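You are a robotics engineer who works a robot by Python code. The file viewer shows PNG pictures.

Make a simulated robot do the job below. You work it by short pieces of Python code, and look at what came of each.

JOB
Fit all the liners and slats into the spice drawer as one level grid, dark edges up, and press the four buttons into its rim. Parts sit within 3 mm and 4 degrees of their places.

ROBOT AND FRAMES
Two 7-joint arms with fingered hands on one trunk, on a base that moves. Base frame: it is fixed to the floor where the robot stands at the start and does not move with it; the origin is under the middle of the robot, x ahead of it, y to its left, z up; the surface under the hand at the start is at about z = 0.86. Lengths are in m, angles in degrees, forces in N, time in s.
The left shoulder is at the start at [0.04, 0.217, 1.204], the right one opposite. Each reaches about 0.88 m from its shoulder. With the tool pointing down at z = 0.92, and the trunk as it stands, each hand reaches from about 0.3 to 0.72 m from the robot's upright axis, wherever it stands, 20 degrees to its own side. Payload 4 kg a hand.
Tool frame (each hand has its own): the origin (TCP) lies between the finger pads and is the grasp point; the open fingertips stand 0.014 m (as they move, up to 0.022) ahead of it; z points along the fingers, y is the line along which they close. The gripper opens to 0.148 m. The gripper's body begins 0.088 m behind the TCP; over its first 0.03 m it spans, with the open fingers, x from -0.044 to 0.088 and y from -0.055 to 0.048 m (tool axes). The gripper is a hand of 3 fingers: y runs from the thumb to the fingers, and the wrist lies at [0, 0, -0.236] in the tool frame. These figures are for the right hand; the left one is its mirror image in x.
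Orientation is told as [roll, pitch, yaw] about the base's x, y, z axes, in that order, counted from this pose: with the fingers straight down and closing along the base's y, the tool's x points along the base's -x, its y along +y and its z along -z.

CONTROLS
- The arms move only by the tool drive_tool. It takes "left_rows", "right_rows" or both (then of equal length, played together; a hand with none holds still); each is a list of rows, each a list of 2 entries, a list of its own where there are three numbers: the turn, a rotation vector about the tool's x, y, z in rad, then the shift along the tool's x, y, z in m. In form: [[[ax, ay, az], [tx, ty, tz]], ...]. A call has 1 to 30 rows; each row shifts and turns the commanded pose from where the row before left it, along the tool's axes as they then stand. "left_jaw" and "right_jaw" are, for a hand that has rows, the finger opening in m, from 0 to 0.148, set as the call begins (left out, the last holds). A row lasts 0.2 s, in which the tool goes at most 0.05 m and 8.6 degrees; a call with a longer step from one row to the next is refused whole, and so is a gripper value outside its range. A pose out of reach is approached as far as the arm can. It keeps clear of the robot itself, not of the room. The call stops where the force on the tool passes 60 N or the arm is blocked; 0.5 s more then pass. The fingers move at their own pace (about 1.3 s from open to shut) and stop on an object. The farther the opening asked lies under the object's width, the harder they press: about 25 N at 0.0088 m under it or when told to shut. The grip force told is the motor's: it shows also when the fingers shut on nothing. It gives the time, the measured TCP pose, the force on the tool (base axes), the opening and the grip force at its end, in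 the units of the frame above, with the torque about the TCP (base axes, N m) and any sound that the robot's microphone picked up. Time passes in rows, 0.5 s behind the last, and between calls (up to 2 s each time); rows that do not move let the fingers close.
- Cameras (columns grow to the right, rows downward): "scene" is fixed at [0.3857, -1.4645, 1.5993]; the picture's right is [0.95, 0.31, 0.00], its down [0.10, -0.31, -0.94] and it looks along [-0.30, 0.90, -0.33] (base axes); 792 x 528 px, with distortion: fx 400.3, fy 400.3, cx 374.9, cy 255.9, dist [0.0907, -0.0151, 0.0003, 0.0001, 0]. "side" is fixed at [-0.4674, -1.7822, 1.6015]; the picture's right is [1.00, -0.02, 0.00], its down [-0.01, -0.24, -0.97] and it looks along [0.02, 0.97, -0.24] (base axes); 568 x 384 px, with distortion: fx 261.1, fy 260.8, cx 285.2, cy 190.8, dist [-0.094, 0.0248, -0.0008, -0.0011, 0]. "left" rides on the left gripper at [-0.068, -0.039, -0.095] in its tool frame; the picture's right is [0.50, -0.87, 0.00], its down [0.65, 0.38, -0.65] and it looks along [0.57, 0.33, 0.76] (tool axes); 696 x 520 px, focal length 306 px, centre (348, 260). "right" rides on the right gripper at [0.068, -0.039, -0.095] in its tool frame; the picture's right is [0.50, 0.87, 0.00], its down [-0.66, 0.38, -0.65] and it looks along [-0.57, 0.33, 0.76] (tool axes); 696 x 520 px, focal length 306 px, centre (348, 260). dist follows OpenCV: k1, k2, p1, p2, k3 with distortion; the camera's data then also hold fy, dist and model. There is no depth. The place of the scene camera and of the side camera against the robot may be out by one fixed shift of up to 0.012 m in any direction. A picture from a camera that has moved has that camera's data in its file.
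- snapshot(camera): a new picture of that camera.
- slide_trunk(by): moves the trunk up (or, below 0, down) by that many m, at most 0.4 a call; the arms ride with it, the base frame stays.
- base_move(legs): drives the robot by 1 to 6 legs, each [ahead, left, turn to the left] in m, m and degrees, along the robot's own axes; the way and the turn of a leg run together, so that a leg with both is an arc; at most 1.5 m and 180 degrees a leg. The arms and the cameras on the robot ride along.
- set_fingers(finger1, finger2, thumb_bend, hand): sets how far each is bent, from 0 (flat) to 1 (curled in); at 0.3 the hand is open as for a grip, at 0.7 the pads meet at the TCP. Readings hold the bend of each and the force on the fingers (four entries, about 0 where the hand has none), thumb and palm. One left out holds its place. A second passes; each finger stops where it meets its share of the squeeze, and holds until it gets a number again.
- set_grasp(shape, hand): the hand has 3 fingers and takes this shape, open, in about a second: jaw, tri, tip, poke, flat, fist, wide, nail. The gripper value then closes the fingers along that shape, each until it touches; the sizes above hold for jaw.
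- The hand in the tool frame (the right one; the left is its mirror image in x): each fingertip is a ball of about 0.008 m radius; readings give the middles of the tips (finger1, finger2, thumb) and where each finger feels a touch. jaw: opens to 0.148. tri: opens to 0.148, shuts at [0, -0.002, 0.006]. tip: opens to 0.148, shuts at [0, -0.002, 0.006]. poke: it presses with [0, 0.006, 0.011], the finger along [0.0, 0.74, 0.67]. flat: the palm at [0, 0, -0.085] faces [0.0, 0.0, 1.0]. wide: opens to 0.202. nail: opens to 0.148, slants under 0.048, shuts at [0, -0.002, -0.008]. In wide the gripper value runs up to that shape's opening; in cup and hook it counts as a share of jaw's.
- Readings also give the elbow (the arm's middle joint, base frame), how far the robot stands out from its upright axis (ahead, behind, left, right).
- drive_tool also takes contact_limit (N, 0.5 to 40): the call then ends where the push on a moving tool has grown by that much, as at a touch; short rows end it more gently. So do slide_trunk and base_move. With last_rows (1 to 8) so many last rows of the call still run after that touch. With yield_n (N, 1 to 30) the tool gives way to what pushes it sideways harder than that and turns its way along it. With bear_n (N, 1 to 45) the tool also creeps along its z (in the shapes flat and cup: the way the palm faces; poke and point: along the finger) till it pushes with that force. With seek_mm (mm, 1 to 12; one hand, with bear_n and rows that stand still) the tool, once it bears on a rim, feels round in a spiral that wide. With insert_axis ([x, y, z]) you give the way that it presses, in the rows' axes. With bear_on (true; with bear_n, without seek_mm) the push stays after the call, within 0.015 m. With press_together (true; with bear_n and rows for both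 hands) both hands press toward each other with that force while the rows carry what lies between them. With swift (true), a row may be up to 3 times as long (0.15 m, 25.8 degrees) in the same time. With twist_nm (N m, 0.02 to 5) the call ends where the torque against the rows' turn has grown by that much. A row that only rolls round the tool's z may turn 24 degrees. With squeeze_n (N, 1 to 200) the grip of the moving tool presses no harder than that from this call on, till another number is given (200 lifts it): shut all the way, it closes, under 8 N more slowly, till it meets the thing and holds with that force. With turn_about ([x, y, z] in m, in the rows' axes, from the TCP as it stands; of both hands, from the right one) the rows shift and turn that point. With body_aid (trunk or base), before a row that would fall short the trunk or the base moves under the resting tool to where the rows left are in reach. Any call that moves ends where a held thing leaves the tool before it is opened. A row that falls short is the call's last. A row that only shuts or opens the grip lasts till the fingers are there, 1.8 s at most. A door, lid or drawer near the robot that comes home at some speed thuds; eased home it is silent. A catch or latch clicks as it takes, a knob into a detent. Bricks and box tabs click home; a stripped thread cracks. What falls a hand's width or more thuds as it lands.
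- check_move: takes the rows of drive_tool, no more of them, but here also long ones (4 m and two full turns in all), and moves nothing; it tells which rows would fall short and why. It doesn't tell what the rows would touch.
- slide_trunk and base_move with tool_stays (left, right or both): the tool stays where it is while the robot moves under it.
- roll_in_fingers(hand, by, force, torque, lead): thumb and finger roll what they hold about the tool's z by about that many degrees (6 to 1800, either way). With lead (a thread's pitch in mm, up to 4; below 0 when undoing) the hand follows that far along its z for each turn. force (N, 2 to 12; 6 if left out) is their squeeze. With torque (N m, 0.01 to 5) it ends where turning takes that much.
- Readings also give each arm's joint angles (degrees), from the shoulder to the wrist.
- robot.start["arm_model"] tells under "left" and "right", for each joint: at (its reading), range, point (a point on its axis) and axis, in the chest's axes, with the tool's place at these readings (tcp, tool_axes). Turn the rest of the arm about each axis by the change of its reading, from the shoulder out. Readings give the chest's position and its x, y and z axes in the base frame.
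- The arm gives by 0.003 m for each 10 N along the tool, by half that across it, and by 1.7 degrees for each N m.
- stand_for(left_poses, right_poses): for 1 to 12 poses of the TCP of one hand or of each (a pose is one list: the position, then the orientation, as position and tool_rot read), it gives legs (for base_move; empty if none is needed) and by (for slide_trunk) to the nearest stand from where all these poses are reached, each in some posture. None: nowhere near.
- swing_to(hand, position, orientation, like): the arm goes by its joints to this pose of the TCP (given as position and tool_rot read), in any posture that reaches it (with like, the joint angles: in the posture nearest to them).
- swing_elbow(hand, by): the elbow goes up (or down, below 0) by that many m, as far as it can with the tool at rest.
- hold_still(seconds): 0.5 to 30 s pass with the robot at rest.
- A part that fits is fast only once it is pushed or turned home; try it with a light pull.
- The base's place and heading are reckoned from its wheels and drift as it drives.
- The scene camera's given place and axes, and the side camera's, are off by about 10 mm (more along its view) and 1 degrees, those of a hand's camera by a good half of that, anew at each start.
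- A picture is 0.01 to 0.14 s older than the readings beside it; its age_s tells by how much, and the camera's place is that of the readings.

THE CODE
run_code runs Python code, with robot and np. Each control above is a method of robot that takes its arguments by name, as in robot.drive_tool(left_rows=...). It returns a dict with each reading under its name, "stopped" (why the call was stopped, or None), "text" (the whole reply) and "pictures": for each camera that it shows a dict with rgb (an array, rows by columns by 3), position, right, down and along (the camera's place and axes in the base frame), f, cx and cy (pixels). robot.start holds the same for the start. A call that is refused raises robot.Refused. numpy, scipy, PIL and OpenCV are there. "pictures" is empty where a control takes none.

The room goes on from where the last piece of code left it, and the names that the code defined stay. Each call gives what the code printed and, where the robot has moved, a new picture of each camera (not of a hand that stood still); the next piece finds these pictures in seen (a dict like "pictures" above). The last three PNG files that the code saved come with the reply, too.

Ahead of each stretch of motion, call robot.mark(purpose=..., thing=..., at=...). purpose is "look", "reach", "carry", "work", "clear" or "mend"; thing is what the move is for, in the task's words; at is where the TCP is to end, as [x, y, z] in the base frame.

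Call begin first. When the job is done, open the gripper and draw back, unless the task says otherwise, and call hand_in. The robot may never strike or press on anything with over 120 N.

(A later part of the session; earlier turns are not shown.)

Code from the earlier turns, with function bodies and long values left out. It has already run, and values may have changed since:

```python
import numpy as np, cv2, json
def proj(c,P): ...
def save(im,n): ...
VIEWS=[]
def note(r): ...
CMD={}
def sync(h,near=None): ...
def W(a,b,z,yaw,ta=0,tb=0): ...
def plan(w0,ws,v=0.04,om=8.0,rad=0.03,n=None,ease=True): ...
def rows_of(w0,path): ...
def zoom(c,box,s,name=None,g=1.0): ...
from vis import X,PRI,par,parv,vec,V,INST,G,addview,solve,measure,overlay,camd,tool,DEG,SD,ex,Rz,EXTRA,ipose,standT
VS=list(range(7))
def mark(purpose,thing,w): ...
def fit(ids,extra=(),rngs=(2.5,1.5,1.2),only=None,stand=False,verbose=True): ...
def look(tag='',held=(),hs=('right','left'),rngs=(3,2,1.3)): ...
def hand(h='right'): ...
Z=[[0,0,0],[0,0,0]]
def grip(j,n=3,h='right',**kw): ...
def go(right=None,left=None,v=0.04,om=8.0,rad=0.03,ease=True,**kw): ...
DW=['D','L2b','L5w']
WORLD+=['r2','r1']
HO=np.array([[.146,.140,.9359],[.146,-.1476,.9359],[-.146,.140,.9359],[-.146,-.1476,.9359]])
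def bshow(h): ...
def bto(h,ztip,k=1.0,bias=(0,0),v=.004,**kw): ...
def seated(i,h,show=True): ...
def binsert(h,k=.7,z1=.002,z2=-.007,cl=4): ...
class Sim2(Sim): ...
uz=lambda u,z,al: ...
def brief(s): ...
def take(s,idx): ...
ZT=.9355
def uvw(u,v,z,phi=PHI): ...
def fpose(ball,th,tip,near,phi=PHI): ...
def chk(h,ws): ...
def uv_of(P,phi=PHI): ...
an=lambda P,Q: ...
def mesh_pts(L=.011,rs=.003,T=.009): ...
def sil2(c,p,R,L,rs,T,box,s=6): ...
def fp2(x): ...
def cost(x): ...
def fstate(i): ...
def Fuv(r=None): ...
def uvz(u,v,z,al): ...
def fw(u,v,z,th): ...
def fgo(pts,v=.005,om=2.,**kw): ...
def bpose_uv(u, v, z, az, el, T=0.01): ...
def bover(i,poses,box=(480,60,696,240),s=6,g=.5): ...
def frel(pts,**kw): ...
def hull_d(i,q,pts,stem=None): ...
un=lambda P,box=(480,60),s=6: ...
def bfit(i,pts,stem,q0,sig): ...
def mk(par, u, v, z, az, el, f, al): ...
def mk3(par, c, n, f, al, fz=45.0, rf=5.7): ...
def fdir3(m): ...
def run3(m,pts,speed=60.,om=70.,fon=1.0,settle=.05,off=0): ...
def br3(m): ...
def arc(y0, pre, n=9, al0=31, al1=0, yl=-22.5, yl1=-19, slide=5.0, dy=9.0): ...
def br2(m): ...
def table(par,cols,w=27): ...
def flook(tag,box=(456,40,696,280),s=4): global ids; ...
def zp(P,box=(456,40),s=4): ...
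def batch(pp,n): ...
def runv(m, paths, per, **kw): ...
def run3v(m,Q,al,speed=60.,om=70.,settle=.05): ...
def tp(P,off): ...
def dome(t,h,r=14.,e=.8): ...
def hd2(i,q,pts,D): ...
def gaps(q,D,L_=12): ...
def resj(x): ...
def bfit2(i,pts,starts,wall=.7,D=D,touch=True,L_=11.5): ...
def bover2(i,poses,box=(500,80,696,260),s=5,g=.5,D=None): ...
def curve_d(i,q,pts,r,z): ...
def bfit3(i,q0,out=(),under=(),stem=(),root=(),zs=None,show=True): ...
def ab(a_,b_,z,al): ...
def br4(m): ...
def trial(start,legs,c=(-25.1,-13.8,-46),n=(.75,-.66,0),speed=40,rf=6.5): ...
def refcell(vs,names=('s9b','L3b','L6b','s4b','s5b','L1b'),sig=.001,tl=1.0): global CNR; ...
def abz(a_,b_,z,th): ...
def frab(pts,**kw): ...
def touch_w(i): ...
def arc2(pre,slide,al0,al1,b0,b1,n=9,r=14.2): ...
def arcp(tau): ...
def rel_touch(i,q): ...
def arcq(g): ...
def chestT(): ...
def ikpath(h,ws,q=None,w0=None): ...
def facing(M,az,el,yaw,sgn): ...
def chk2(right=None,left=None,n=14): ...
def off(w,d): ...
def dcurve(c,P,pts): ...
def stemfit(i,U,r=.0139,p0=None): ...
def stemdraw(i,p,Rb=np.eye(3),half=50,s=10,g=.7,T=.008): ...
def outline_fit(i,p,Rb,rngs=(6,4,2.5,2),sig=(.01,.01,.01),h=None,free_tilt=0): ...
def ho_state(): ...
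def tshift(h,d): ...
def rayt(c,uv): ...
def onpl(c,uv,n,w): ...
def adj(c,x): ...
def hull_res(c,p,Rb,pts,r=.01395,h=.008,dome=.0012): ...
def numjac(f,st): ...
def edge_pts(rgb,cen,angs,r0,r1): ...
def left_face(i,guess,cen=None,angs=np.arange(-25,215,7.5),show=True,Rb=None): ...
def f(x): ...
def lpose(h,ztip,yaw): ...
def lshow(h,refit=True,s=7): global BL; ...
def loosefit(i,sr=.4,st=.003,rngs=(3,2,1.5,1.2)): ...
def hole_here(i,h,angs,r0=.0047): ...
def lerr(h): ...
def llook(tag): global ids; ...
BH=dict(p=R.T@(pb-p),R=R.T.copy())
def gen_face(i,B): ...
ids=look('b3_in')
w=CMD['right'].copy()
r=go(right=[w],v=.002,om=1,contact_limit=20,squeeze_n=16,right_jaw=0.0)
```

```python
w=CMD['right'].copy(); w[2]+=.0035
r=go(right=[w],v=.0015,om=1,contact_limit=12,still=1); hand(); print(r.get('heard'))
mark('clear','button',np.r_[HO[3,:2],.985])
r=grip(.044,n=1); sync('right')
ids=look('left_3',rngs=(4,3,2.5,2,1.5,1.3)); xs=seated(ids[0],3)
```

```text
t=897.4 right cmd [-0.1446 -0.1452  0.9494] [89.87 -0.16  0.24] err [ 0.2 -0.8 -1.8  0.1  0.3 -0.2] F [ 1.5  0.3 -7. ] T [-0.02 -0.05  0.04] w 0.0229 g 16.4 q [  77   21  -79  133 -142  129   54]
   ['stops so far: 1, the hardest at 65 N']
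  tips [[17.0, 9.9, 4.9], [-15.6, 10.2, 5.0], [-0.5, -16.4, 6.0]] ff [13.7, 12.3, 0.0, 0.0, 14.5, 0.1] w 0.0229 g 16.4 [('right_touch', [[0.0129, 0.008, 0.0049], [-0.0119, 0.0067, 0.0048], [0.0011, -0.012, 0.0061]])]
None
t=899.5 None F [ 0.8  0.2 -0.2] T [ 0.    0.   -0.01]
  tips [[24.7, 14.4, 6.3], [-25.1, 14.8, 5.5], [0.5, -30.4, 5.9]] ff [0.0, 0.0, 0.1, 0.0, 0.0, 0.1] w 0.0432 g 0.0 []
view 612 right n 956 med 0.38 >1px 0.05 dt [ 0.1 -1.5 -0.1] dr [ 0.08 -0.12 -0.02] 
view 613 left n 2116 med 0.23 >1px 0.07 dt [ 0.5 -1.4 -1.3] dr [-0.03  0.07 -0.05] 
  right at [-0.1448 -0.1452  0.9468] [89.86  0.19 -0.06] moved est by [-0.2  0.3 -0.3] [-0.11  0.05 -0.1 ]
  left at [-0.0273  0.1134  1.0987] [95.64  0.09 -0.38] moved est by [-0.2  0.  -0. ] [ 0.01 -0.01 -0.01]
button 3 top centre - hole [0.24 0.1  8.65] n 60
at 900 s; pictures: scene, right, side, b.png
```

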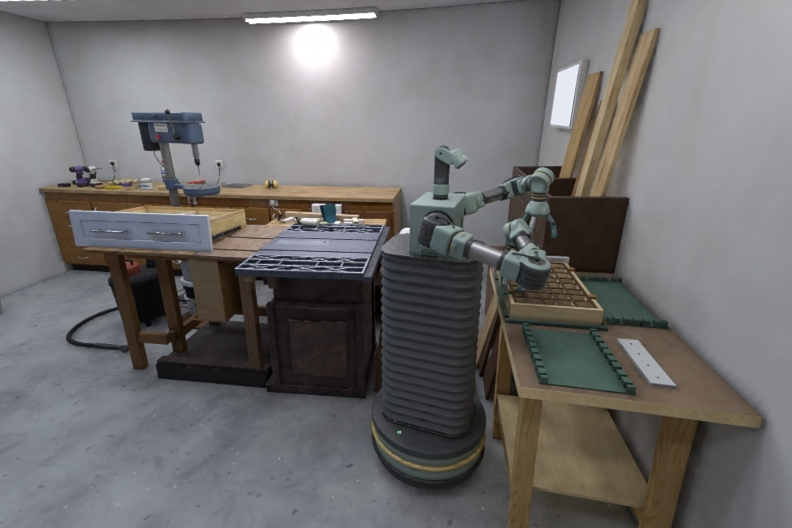

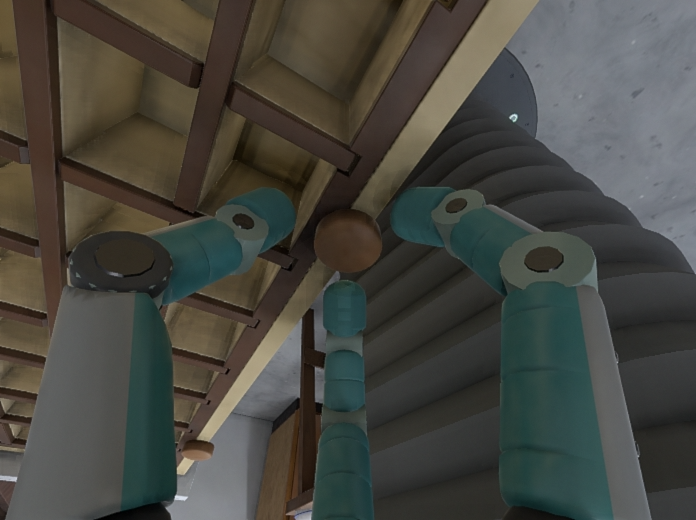

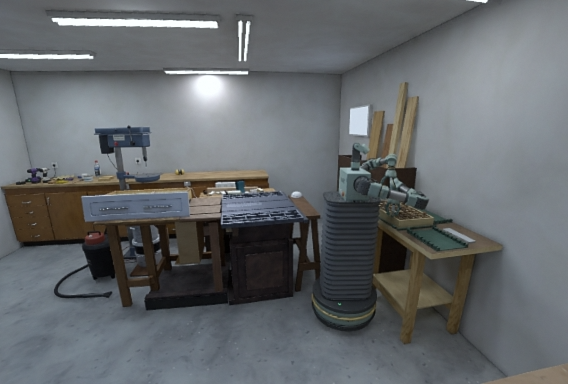

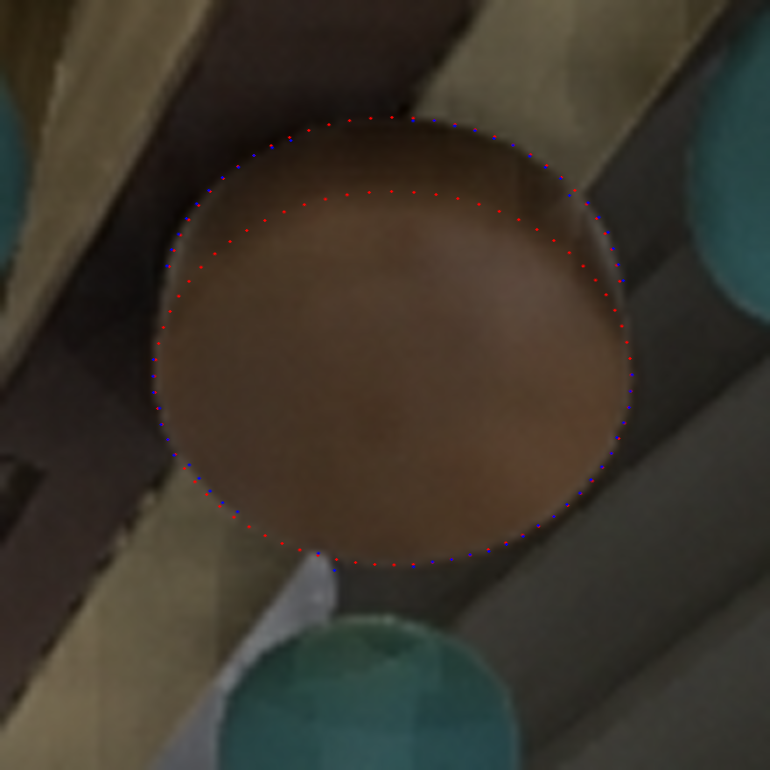

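```python
c0=CMD['right']; we=W(-.04,-.33,1.10,66); mark('clear','button',we)
r=go(right=[W(c0[0],c0[1],.99,c0[3])],v=.012,om=2,contact_limit=None) if False else None
P1=[W(c0[0],c0[1],.995,c0[3]),we]
Pth=plan(c0,P1,.022,5,.025); rows=rows_of(c0,Pth)
r=note(robot.drive_tool(right_rows=rows+[Z],right_jaw=.148,squeeze_n=200)) if False else None
print(len(rows),np.round(Pth[:6,:3],3))
print(DW, WORLD)
```

```text
15 [[-0.145 -0.145  0.954]
 [-0.145 -0.145  0.97 ]
 [-0.142 -0.149  0.991]
 [-0.135 -0.163  1.005]
 [-0.125 -0.179  1.014]
 [-0.116 -0.196  1.024]]
['D', 'L2b', 'L5b', 's3b', 's7b', 's4b', 'L6b', 's2b', 's6b', 'L4b', 's9b', 'L3b', 's1b', 's5b', 'L1b', 's8b'] ['D', 'L2b', 'L5b', 's3b', 's7b', 's4b', 'L6b', 's2b', 's6b', 'L4b', 's9b', 'L3b', 's1b', 's5b', 'L1b', 's8b']
at 900 s; pictures: none, as the robot has not moved
```

```python
r=go(right=[W(c0[0],c0[1],.985,c0[3])],v=.014,om=2)
r=go(right=[W(c0[0]+.005,c0[1]-.01,1.02,c0[3]),we],v=.03,om=6,rad=.03,right_jaw=.18,still=1); hand()
ids=look('final')
save(cv2.resize(VIEWS[ids[0]]['rgb'],None,fx=2.2,fy=2.2,interpolation=cv2.INTER_CUBIC),'a.png'); save(cv2.resize(VIEWS[ids[1]]['rgb'],None,fx=2.2,fy=2.2,interpolation=cv2.INTER_CUBIC),'b.png')
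```

```text
t=900.9 right cmd [-0.1448 -0.1452  0.985 ] [89.86  0.    0.  ] err [0.7 1.8 2.6 0.1 0.  0. ] F [ 0.1 -0.6 -0.6] T [-0.03  0.01  0.01] w 0.0441 g 0.1 q [  81   20  -75  132 -136  132   53]
   ['stops so far: 1, the hardest at 65 N']
t=904.0 right cmd [-0.04 -0.33  1.1 ] [66.  0.  0.] err [-1.9 -1.6  2.3  0.3 -0.3 -0.1] F [-0.   0.6  0. ] T [-0.01  0.   -0.01] w 0.1796 g 0.1 q [ 100   43  -76  107 -129  137   28]
   ['stops so far: 1, the hardest at 65 N']
  tips [[84.8, 48.1, -3.8], [-84.4, 48.8, -5.4], [-0.5, -98.3, -3.9]] ff [0.0, 0.0, 0.0, 0.0, 0.1, 0.1] w 0.1796 g 0.1 []
view 614 right n 1515 med 0.22 >1px 0.02 dt [-0.4 -0.3 -0.6] dr [-0.04  0.01  0.03] 
view 615 left n 2137 med 0.23 >1px 0.06 dt [ 0.6 -1.2 -0.8] dr [ 0.04  0.   -0.  ] 
  right at [-0.0411 -0.3315  1.1023] [66.34 -0.27 -0.2 ] moved est by [-1.1 -1.5  2.3] [ 0.34 -0.27 -0.2 ]
  left at [-0.0275  0.1126  1.099 ] [95.64  0.14 -0.39] moved est by [-0.2 -0.8  0.2] [-0.    0.05 -0.  ]
at 904 s; pictures: scene, right, side, a.png, b.png
```

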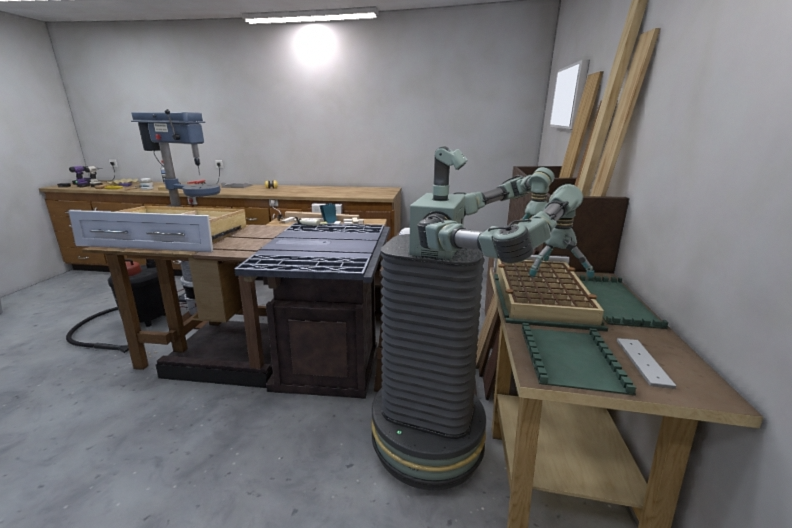

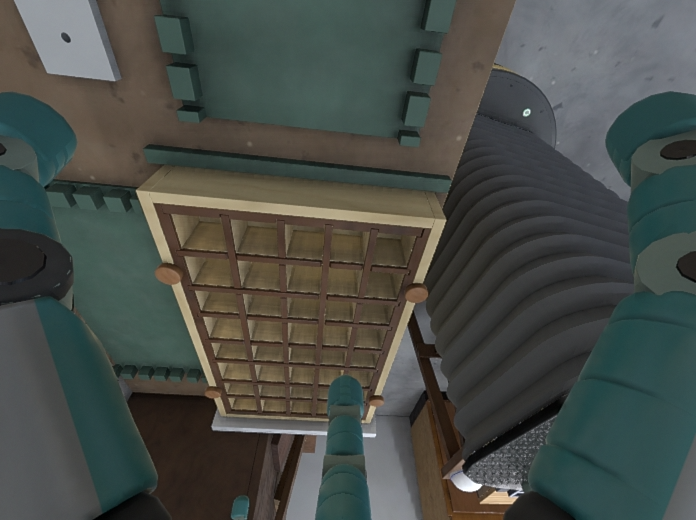

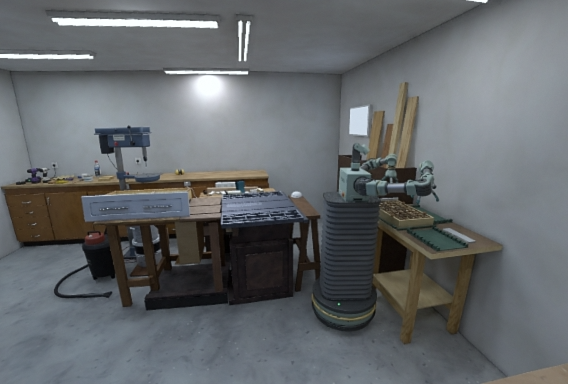

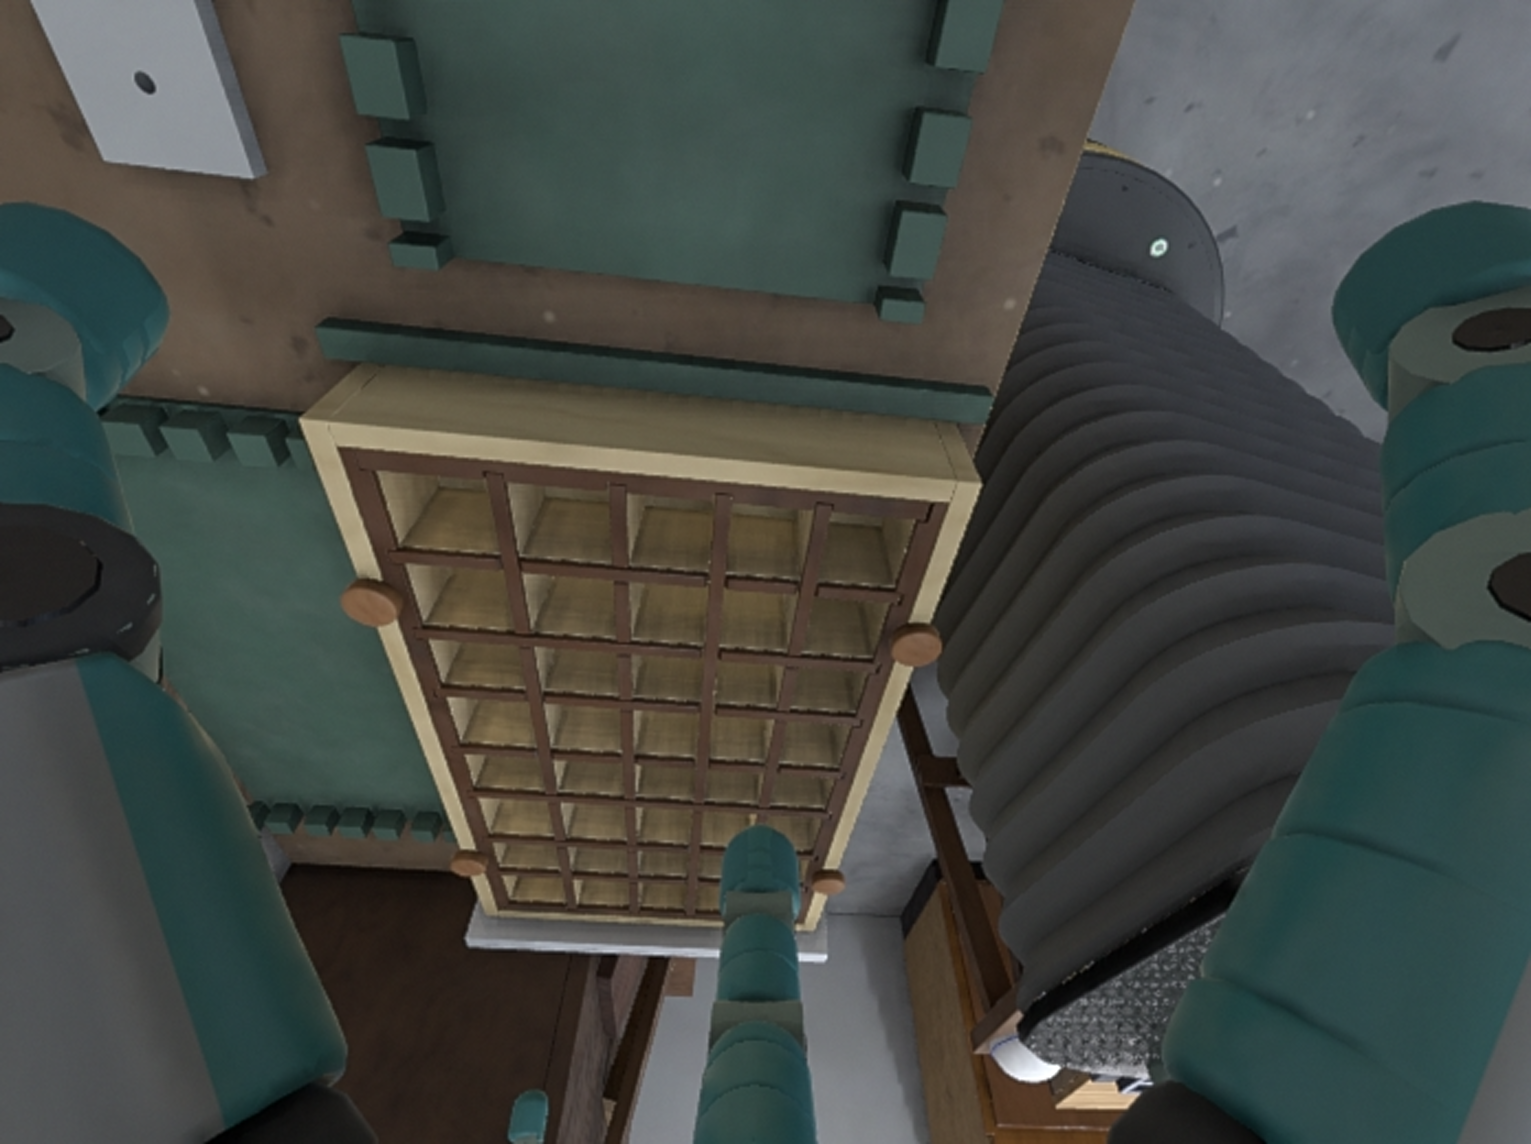

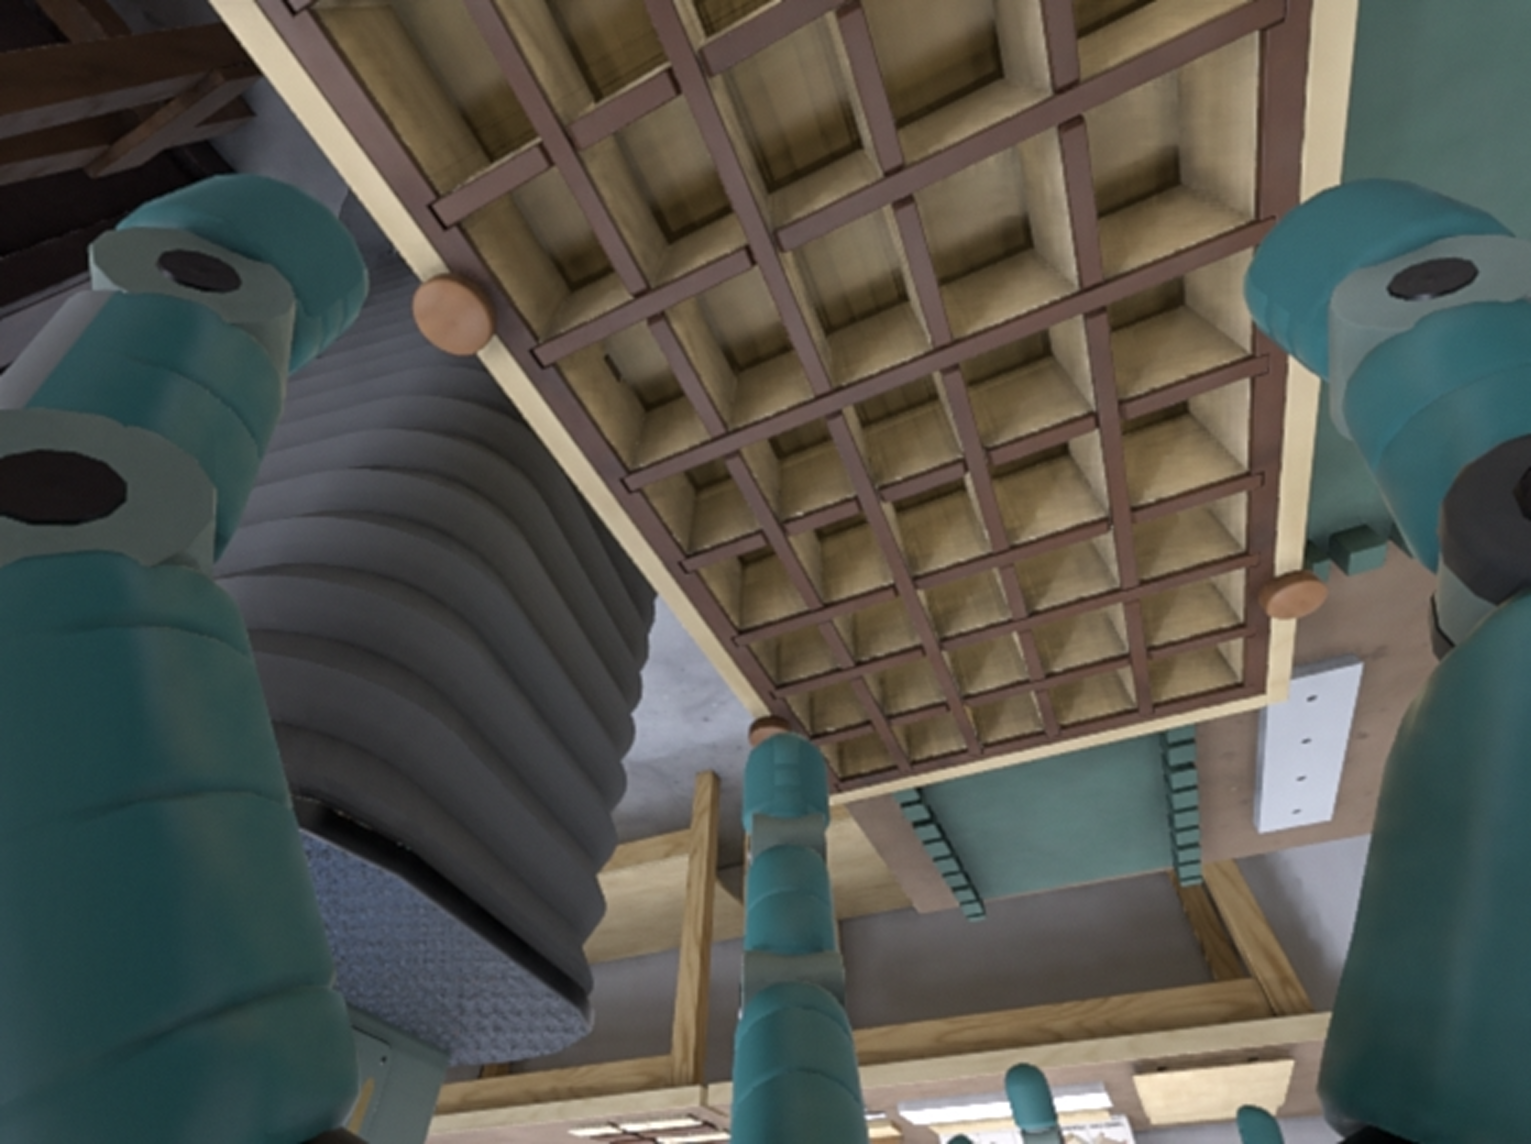

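```python
names=[n for n in DW if n!='D']; Xs=dict(X); PRIs=dict(PRI)
vs=[562,563,587,595,597,604,606,612,614,615]
for n in names:
    PRI[n+'.t0']=(X[n+'.t0'],.002); PRI[n+'.t1']=(X[n+'.t1'],.002); PRI[n+'.t2']=(X['zf']+X['H'],.004)
    PRI[n+'.r0']=(0,2*DEG); PRI[n+'.r1']=(0,1*DEG); PRI[n+'.r2']=(X[n+'.r2'],1*DEG)
fit(vs,extra=names,rngs=(5,3,2,1.5,1.2),only=WORLD)
for n in names:
    t=vec(n+'.t',3); rr=vec(n+'.r',3)/DEG
    print('%4s a %7.1f b %7.1f top-rim %5.2f  rot'%(n,t[0]*1e3,t[1]*1e3,(t[2]-X['zr'])*1e3),rr.round(2),'moved',((t-[Xs[n+'.t%d'%k] for k in range(3)])*1e3).round(1))
for h,i in ((0,614),(1,614),(2,615),(3,614),(0,597),(2,597),(1,615)):
    try: seated(i,h,show=False)
    except Exception as ex_: print(h,i,'not seen well')
save(np.vstack([overlay(614,box=(120,140,470,450),s=4)]),'a.png')
save(overlay(597,box=(290,190,670,450),s=4),'b.png')
```

```text
view 562 right n 1547 med 0.19 >1px 0.03 dt [-0.1  1.4 -0.3] dr [ 0.05 -0.   -0.01] 
view 563 left n 1212 med 0.12 >1px 0.00 dt [ 1.1 -0.   0.1] dr [ 0.04 -0.09 -0.06] 
view 587 left n 915 med 0.18 >1px 0.03 dt [-0.5  0.2 -0.1] dr [ 0.05 -0.1  -0.06] 
view 595 left n 935 med 0.17 >1px 0.01 dt [-0.8 -0.9  0.5] dr [ 0.1  -0.07 -0.07] 
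view 597 left n 1122 med 0.12 >1px 0.01 dt [ 0.1 -0.3  0.5] dr [ 0.05 -0.09 -0.16] 
view 604 right n 924 med 0.20 >1px 0.01 dt [ 0.4 -0.2  0.3] dr [ 0.   -0.    0.04] 
view 606 right n 1109 med 0.19 >1px 0.01 dt [ 0.2 -0.4 -0.2] dr [0.14 0.06 0.06] 
view 612 right n 1024 med 0.26 >1px 0.04 dt [ 0.1 -2.1  0.1] dr [-0.    0.03  0.05] 
view 614 right n 1517 med 0.13 >1px 0.00 dt [-0.3 -1.1 -0.1] dr [-0.08  0.01  0.05] 
view 615 left n 2138 med 0.15 >1px 0.01 dt [ 0.7 -1.7 -0.7] dr [ 0.06 -0.    0.  ] 
 L2b a  -133.8 b    -0.8 top-rim -0.49  rot [1.21 0.11 0.03] moved [-0.2 -1.7  0.5]
 L5b a   133.9 b    -0.2 top-rim -0.25  rot [-1.1   0.06 -0.05] moved [ 0.1 -1.1  0.3]
 s3b a    -1.0 b  -233.5 top-rim -0.35  rot [ 3.83  0.03 -0.08] moved [-0.5 -0.2 -0.1]
 s7b a     0.8 b   233.2 top-rim -0.39  rot [-5.44 -0.04 -0.01] moved [ 0.9 -0.5  0.3]
 s4b a     1.4 b    -8.2 top-rim -0.62  rot [-0.13  0.08 -0.2 ] moved [-1.3 -0.7 -0.4]
 L6b a    16.6 b    -0.1 top-rim -0.68  rot [-0.69 -0.02 -0.04] moved [-0.  -0.8 -0.4]
 s2b a     0.3 b  -176.1 top-rim -0.66  rot [-0.1   0.06 -0.09] moved [ 0.8 -0.6  0. ]
 s6b a     0.7 b   167.6 top-rim -0.77  rot [ 0.34  0.05 -0.23] moved [ 0.9 -0.5 -0.2]
 L4b a   -81.3 b     0.1 top-rim -0.60  rot [ 0.21 -0.02 -0.06] moved [ 0.5 -0.7 -0.1]
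 s9b a     0.4 b   -68.7 top-rim -0.64  rot [-0.03  0.04 -0.19] moved [-0.7 -0.5 -0.2]
 L3b a    72.7 b    -0.1 top-rim -0.65  rot [ 0.15 -0.02 -0.02] moved [ 0.4  0.4 -0.7]
 s1b a     0.8 b   111.6 top-rim -0.70  rot [ 0.17  0.01 -0.15] moved [ 1.4 -0.4 -0.2]
 s5b a     0.5 b  -120.1 top-rim -0.64  rot [-0.55  0.02 -0.09] moved [ 0.5 -0.4 -0.5]
 L1b a   -33.3 b    -0.2 top-rim -0.63  rot [-0.38 -0.07 -0.03] moved [ 0.2 -1.  -0.3]
 s8b a     1.2 b    45.8 top-rim -0.67  rot [ 0.19  0.08 -0.22] moved [ 1.3 -0.8 -0.2]
button 0 top centre - hole [-0.13  0.03  8.97] n 66
button 1 top centre - hole [-0.    0.02  8.85] n 67
button 2 top centre - hole [-0.04 -0.03  9.16] n 47
button 3 top centre - hole [-0.16 -0.06  8.06] n 61
button 0 top centre - hole [-0.09 -0.27  9.63] n 63
button 2 top centre - hole [-0.25 -0.04  8.58] n 59
button 1 top centre - hole [-0.2  -0.05  9.27] n 54
at 904 s; pictures: a.png, b.png
```

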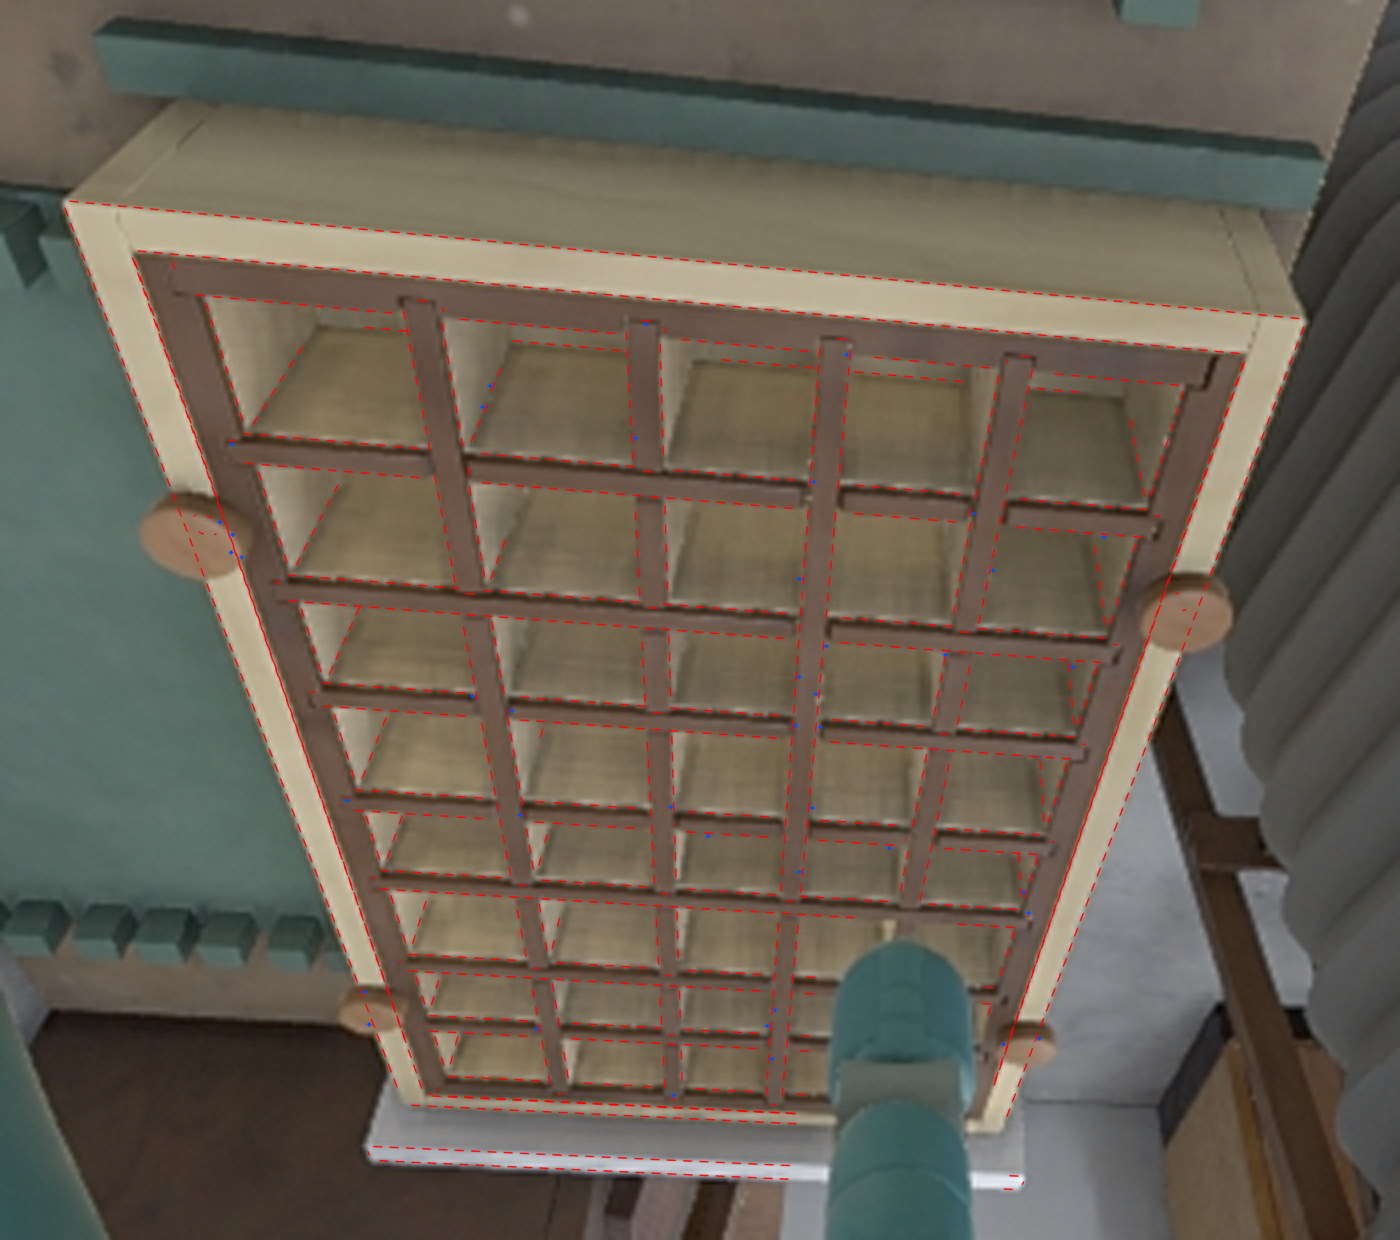

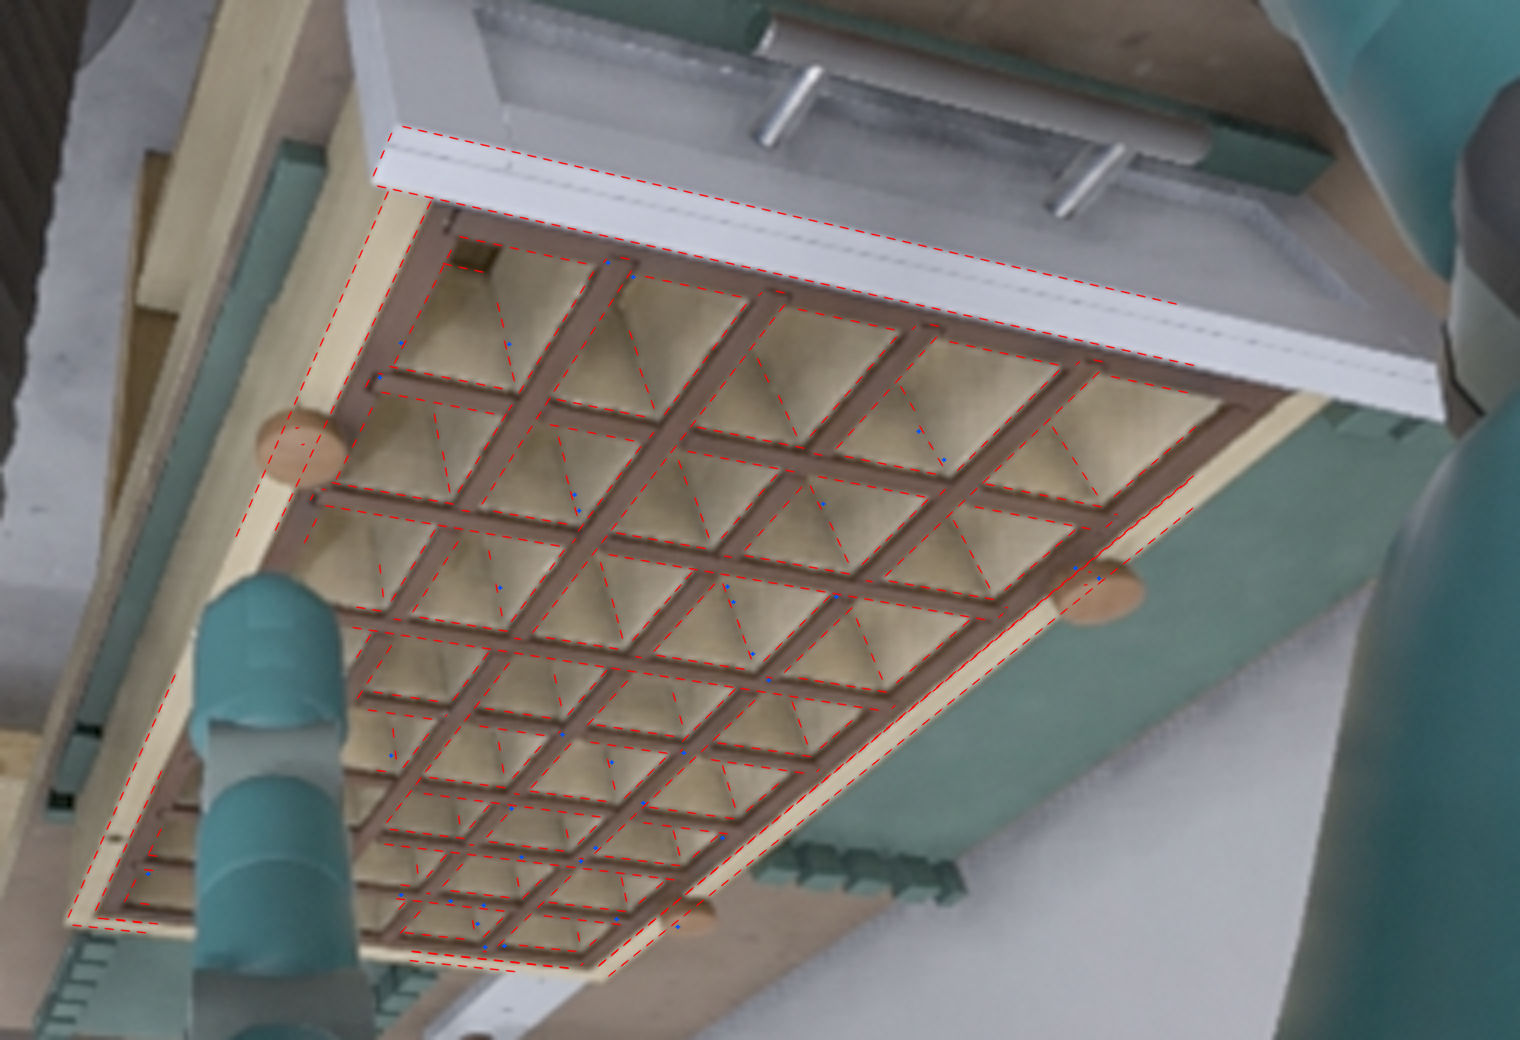

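```python
cellsA=[(-.1277,-.0853),(-.0773,-.0373),(-.0293,.0126),(.0206,.0687),(.0767,.1278)]
def vis_bottom(i,sg):
    c=camd(i); C=c['position']; out=[]; bi=sg*.2274; bn=.1716 if sg>0 else -.1801
    for a0,a1 in cellsA:
        Pp=np.c_[np.linspace(a0+.003,a1-.003,8),np.full(8,bi-sg*.002),np.full(8,X['zf'])]
        t=(ZT-Pp[:,2])/(C[2]-Pp[:,2]); Q=Pp+t[:,None]*(C-Pp); uv=proj(c,Pp)
        ok=(Q[:,0]>a0)&(Q[:,0]<a1)&(sg*Q[:,1]<.2274)&(sg*Q[:,1]>sg*bn)&(uv[:,0]>5)&(uv[:,0]<690)&(uv[:,1]>5)&(uv[:,1]<515)
        out.append(int(ok.sum()))
    return out,np.linalg.norm(C-[0,bi,X['zf']]),C
for sg in (-1,1):
    L=[]
    for i in sorted(V):
        if i<330 or i not in VS: continue
        o,d,C=vis_bottom(i,sg)
        if sum(o)>=5: L.append((i,V[i]['hand'],VIEWS[i]['tag'],o,round(d,2),C.round(2).tolist()))
    print(sg,len(L)); [print('  ',l) for l in L[-14:]]
```

```text
-1 8
   (398, 'right', 'r5 over place', [0, 0, 5, 3, 0], np.float64(0.24), [-0.06, -0.16, 1.1])
   (400, 'right', 'r5 at 3', [0, 0, 6, 3, 0], np.float64(0.23), [-0.06, -0.16, 1.09])
   (402, 'right', 'r5 entered', [0, 0, 6, 3, 0], np.float64(0.23), [-0.06, -0.16, 1.08])
   (404, 'right', 'r5 before mesh', [0, 0, 5, 1, 0], np.float64(0.21), [-0.06, -0.16, 1.06])
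   (406, 'right', 'r5 low', [0, 0, 5, 1, 0], np.float64(0.19), [-0.06, -0.16, 1.05])
   (408, 'right', '', [0, 0, 5, 1, 0], np.float64(0.19), [-0.06, -0.16, 1.05])
   (552, 'right', 'tip90', [0, 0, 0, 0, 5], np.float64(0.21), [0.04, -0.11, 1.05])
   (554, 'right', 'cross', [0, 0, 0, 0, 5], np.float64(0.21), [0.04, -0.13, 1.05])
1 2
   (464, 'right', 'b0_over', [0, 0, 0, 4, 8], np.float64(0.28), [0.12, 0.06, 1.07])
   (466, 'right', 'b0_near', [0, 0, 0, 3, 8], np.float64(0.27), [0.12, 0.06, 1.06])
at 904 s; pictures: none, as the robot has not moved
```

```python
def edge_img(i,sg,a0,a1,s=7,half=55):
    c=camd(i); m=np.array([(a0+a1)/2,sg*.2275,X['zf']+.02]); u=proj(c,m); box=np.clip(np.array([u[0]-half,u[1]-half,u[0]+half,u[1]+half]).astype(int),0,[696,520,696,520])
    im=zoom(c,box,s,g=.55).copy(); f=lambda P: np.round(((proj(c,P)-box[:2]+.5)*s-.5)*16).astype(np.int32)
    aa=np.linspace(a0,a1,14)
    for d,z,col in ((0,X['zf'],(0,255,0)),(.0045,X['zf'],(255,0,0)),(0,ZT,(0,120,255))):
        for q in f(np.c_[aa,np.full(14,sg*(.2275-d)),np.full(14,z)]): cv2.circle(im,tuple(int(k) for k in q),22,col,-1,cv2.LINE_AA,4)
    out=np.zeros((2*half*s,2*half*s,3),np.uint8); out[:im.shape[0],:im.shape[1]]=im; return out
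save(np.hstack([edge_img(402,-1,-.029,.068),edge_img(552,-1,.077,.127)]),'a.png')
save(np.hstack([edge_img(464,1,.03,.127,s=9,half=43),edge_img(466,1,.03,.127,s=9,half=43)]),'b.png')
for sg in (-1,1):
    L=[]
    for i in sorted(V):
        if i<420: continue
        o,d,C=vis_bottom(i,sg)
        if sum(o)>=2: L.append((i,V[i]['hand'],VIEWS[i]['tag'],o,round(d,2)))
    print(sg,L[-10:])
```

```text
-1 [(552, 'right', 'tip90', [0, 0, 0, 0, 5], np.float64(0.21)), (554, 'right', 'cross', [0, 0, 0, 0, 5], np.float64(0.21)), (556, 'right', 'level', [0, 0, 0, 0, 4], np.float64(0.22)), (558, 'right', 'cross2', [0, 0, 0, 0, 4], np.float64(0.21)), (560, 'right', 'free', [0, 0, 0, 0, 2], np.float64(0.23))]
1 [(464, 'right', 'b0_over', [0, 0, 0, 4, 8], np.float64(0.28)), (466, 'right', 'b0_near', [0, 0, 0, 3, 8], np.float64(0.27))]
at 904 s; pictures: a.png, b.png
```

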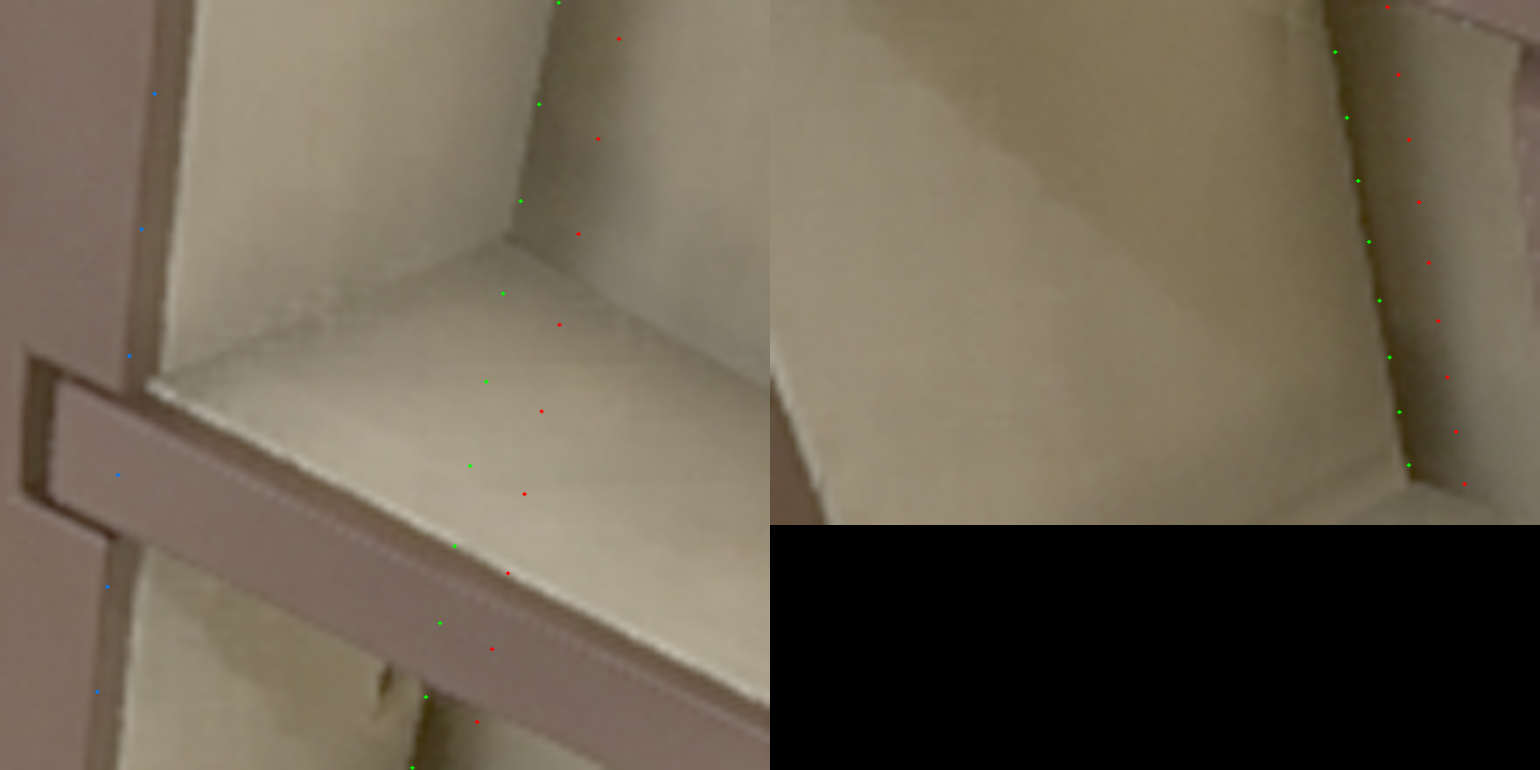

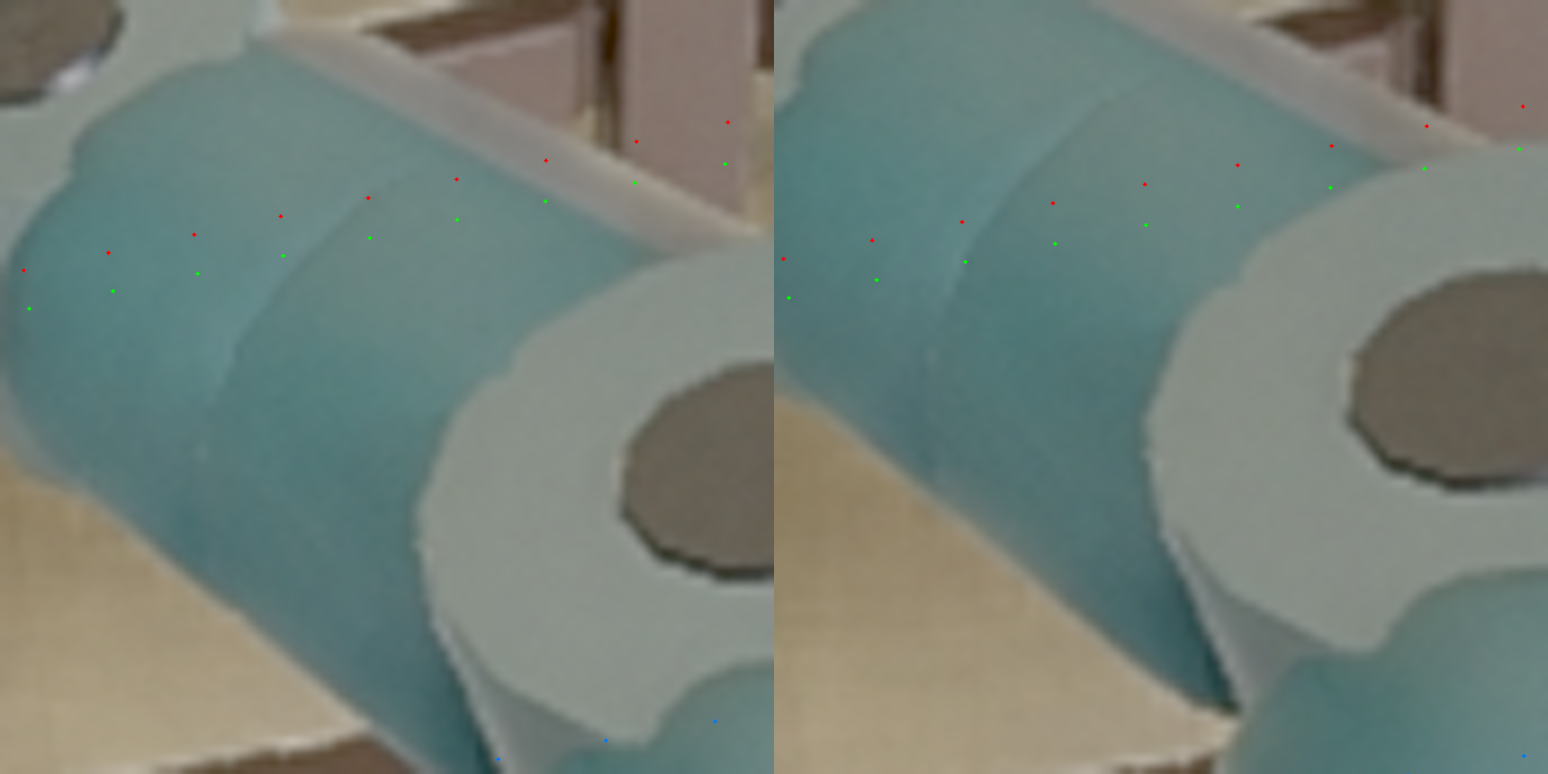

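```python
L=[]
for i in sorted(V):
    if i<130 or i not in VS: continue
    o,d,C=vis_bottom(i,1)
    if sum(o)>=4: L.append((i,V[i]['hand'],VIEWS[i]['tag'],o,round(float(d),2)))
print(len(L),L[-25:])
print([(c['idx'],c['tag']) for c in VIEWS if c['hand']=='right' and 130<c['idx']<300 and c['tag']][:90])
def corner_img(i,s=8):
    c=camd(i); u=proj(c,[0,.2275,ZT-.02]); u0=proj(c,[-.14,.2275,ZT]); u1=proj(c,[.14,.2275,ZT])
    box=np.array([min(u0[0],u1[0])-5,min(u0[1],u1[1])-45,max(u0[0],u1[0])+5,max(u0[1],u1[1])+12]).astype(int); box=np.clip(box,0,[696,520,696,520])
    im=zoom(c,box,s,g=.6).copy(); f=lambda P: np.round(((proj(c,P)-box[:2]+.5)*s-.5)*16).astype(np.int32); zz=np.linspace(0,1,9)
    for a in [x for ce in cellsA for x in ce]:
        for d,col in ((0,(0,255,0)),(.0057,(255,0,0))):
            for q in f(np.c_[np.full(9,a),.2273-d*zz*.55,ZT-.033*zz]): cv2.circle(im,tuple(int(k) for k in q),18,col,-1,cv2.LINE_AA,4)
    return im
save(corner_img(614,11),'a.png')
```

```text
10 [(288, 'right', 's6 upright', [0, 0, 4, 7, 0], 0.24), (290, 'right', 's6 2mm', [0, 0, 4, 8, 0], 0.23), (292, 'right', 's6 -4mm', [0, 0, 4, 8, 0], 0.23), (294, 'right', 's6 -41mm', [0, 0, 3, 7, 0], 0.2), (296, 'right', 's6 -41mm', [0, 0, 2, 7, 0], 0.2), (298, 'right', '', [0, 0, 2, 7, 0], 0.2), (300, 'right', 'after shift', [0, 0, 4, 0, 0], 0.22), (374, 'right', 'r1 over place', [0, 0, 3, 1, 0], 0.23), (464, 'right', 'b0_over', [0, 0, 0, 4, 8], 0.28), (466, 'right', 'b0_near', [0, 0, 0, 3, 8], 0.27)]
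[(132, 's8 half up'), (134, 's8 down again'), (136, 'rest 3 s'), (138, 'tap 6 s'), (140, 'before'), (142, 'hold 0'), (144, 'hold 1'), (146, 'light press 6 s'), (148, 'quick taps'), (150, 'taps+rattle'), (152, 'taps'), (154, 'lateral test'), (156, 'upright again'), (158, 's8 over slot'), (160, 's8 at slot'), (162, 's8 in slot'), (164, 'over high end again'), (166, 'swing 1'), (168, 'swing 2'), (170, 'liner down'), (172, 'before push'), (174, 'pushed'), (176, 'hover s3'), (178, 'r3 at grip'), (180, 'r3 grip'), (182, 'r3 gripped'), (184, 's3 above'), (186, 's3 2mm'), (188, 's3 -5mm'), (190, 's3 -40mm'), (192, 's3 level'), (196, 'r7 hover'), (198, 'r7 at grip'), (200, 'r7 grip'), (202, 'r7 gripped'), (204, 's7 above'), (206, 's7 2mm'), (208, 's7 1.5mm'), (210, 's7 -5mm'), (212, 's7 -24mm'), (216, 'r4 hover'), (218, 'r4 at grip'), (220, 'r4 gripped'), (222, 's4 above'), (224, 's4 5mm'), (226, 's4 2mm'), (228, 's4 -4mm'), (230, 's4 down'), (234, 'stand 5'), (236, 'L6 hover'), (238, 'L6 at grip'), (240, 'L6 gripped'), (242, 'L6 lifted'), (244, 'L6 above'), (246, 'L6 2mm'), (248, 'L6 -4mm'), (250, 'L6 -40mm'), (254, 'r2 hover'), (256, 'r2 at grip'), (258, 'r2 gripped'), (260, 'r2 gripped 2'), (262, 'lifted'), (264, 's2 above'), (266, 's2 2mm'), (268, 's2 -4mm'), (270, 's2 -35mm'), (274, 'r6 hover'), (276, 'r6 at grip'), (278, 'r6 gripped'), (280, 's6 above'), (282, 's6 2mm'), (284, 's6 1.5mm'), (286, 's6 steady'), (288, 's6 upright'), (290, 's6 2mm'), (292, 's6 -4mm'), (294, 's6 -41mm'), (296, 's6 -41mm')]
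at 904 s; pictures: a.png
```

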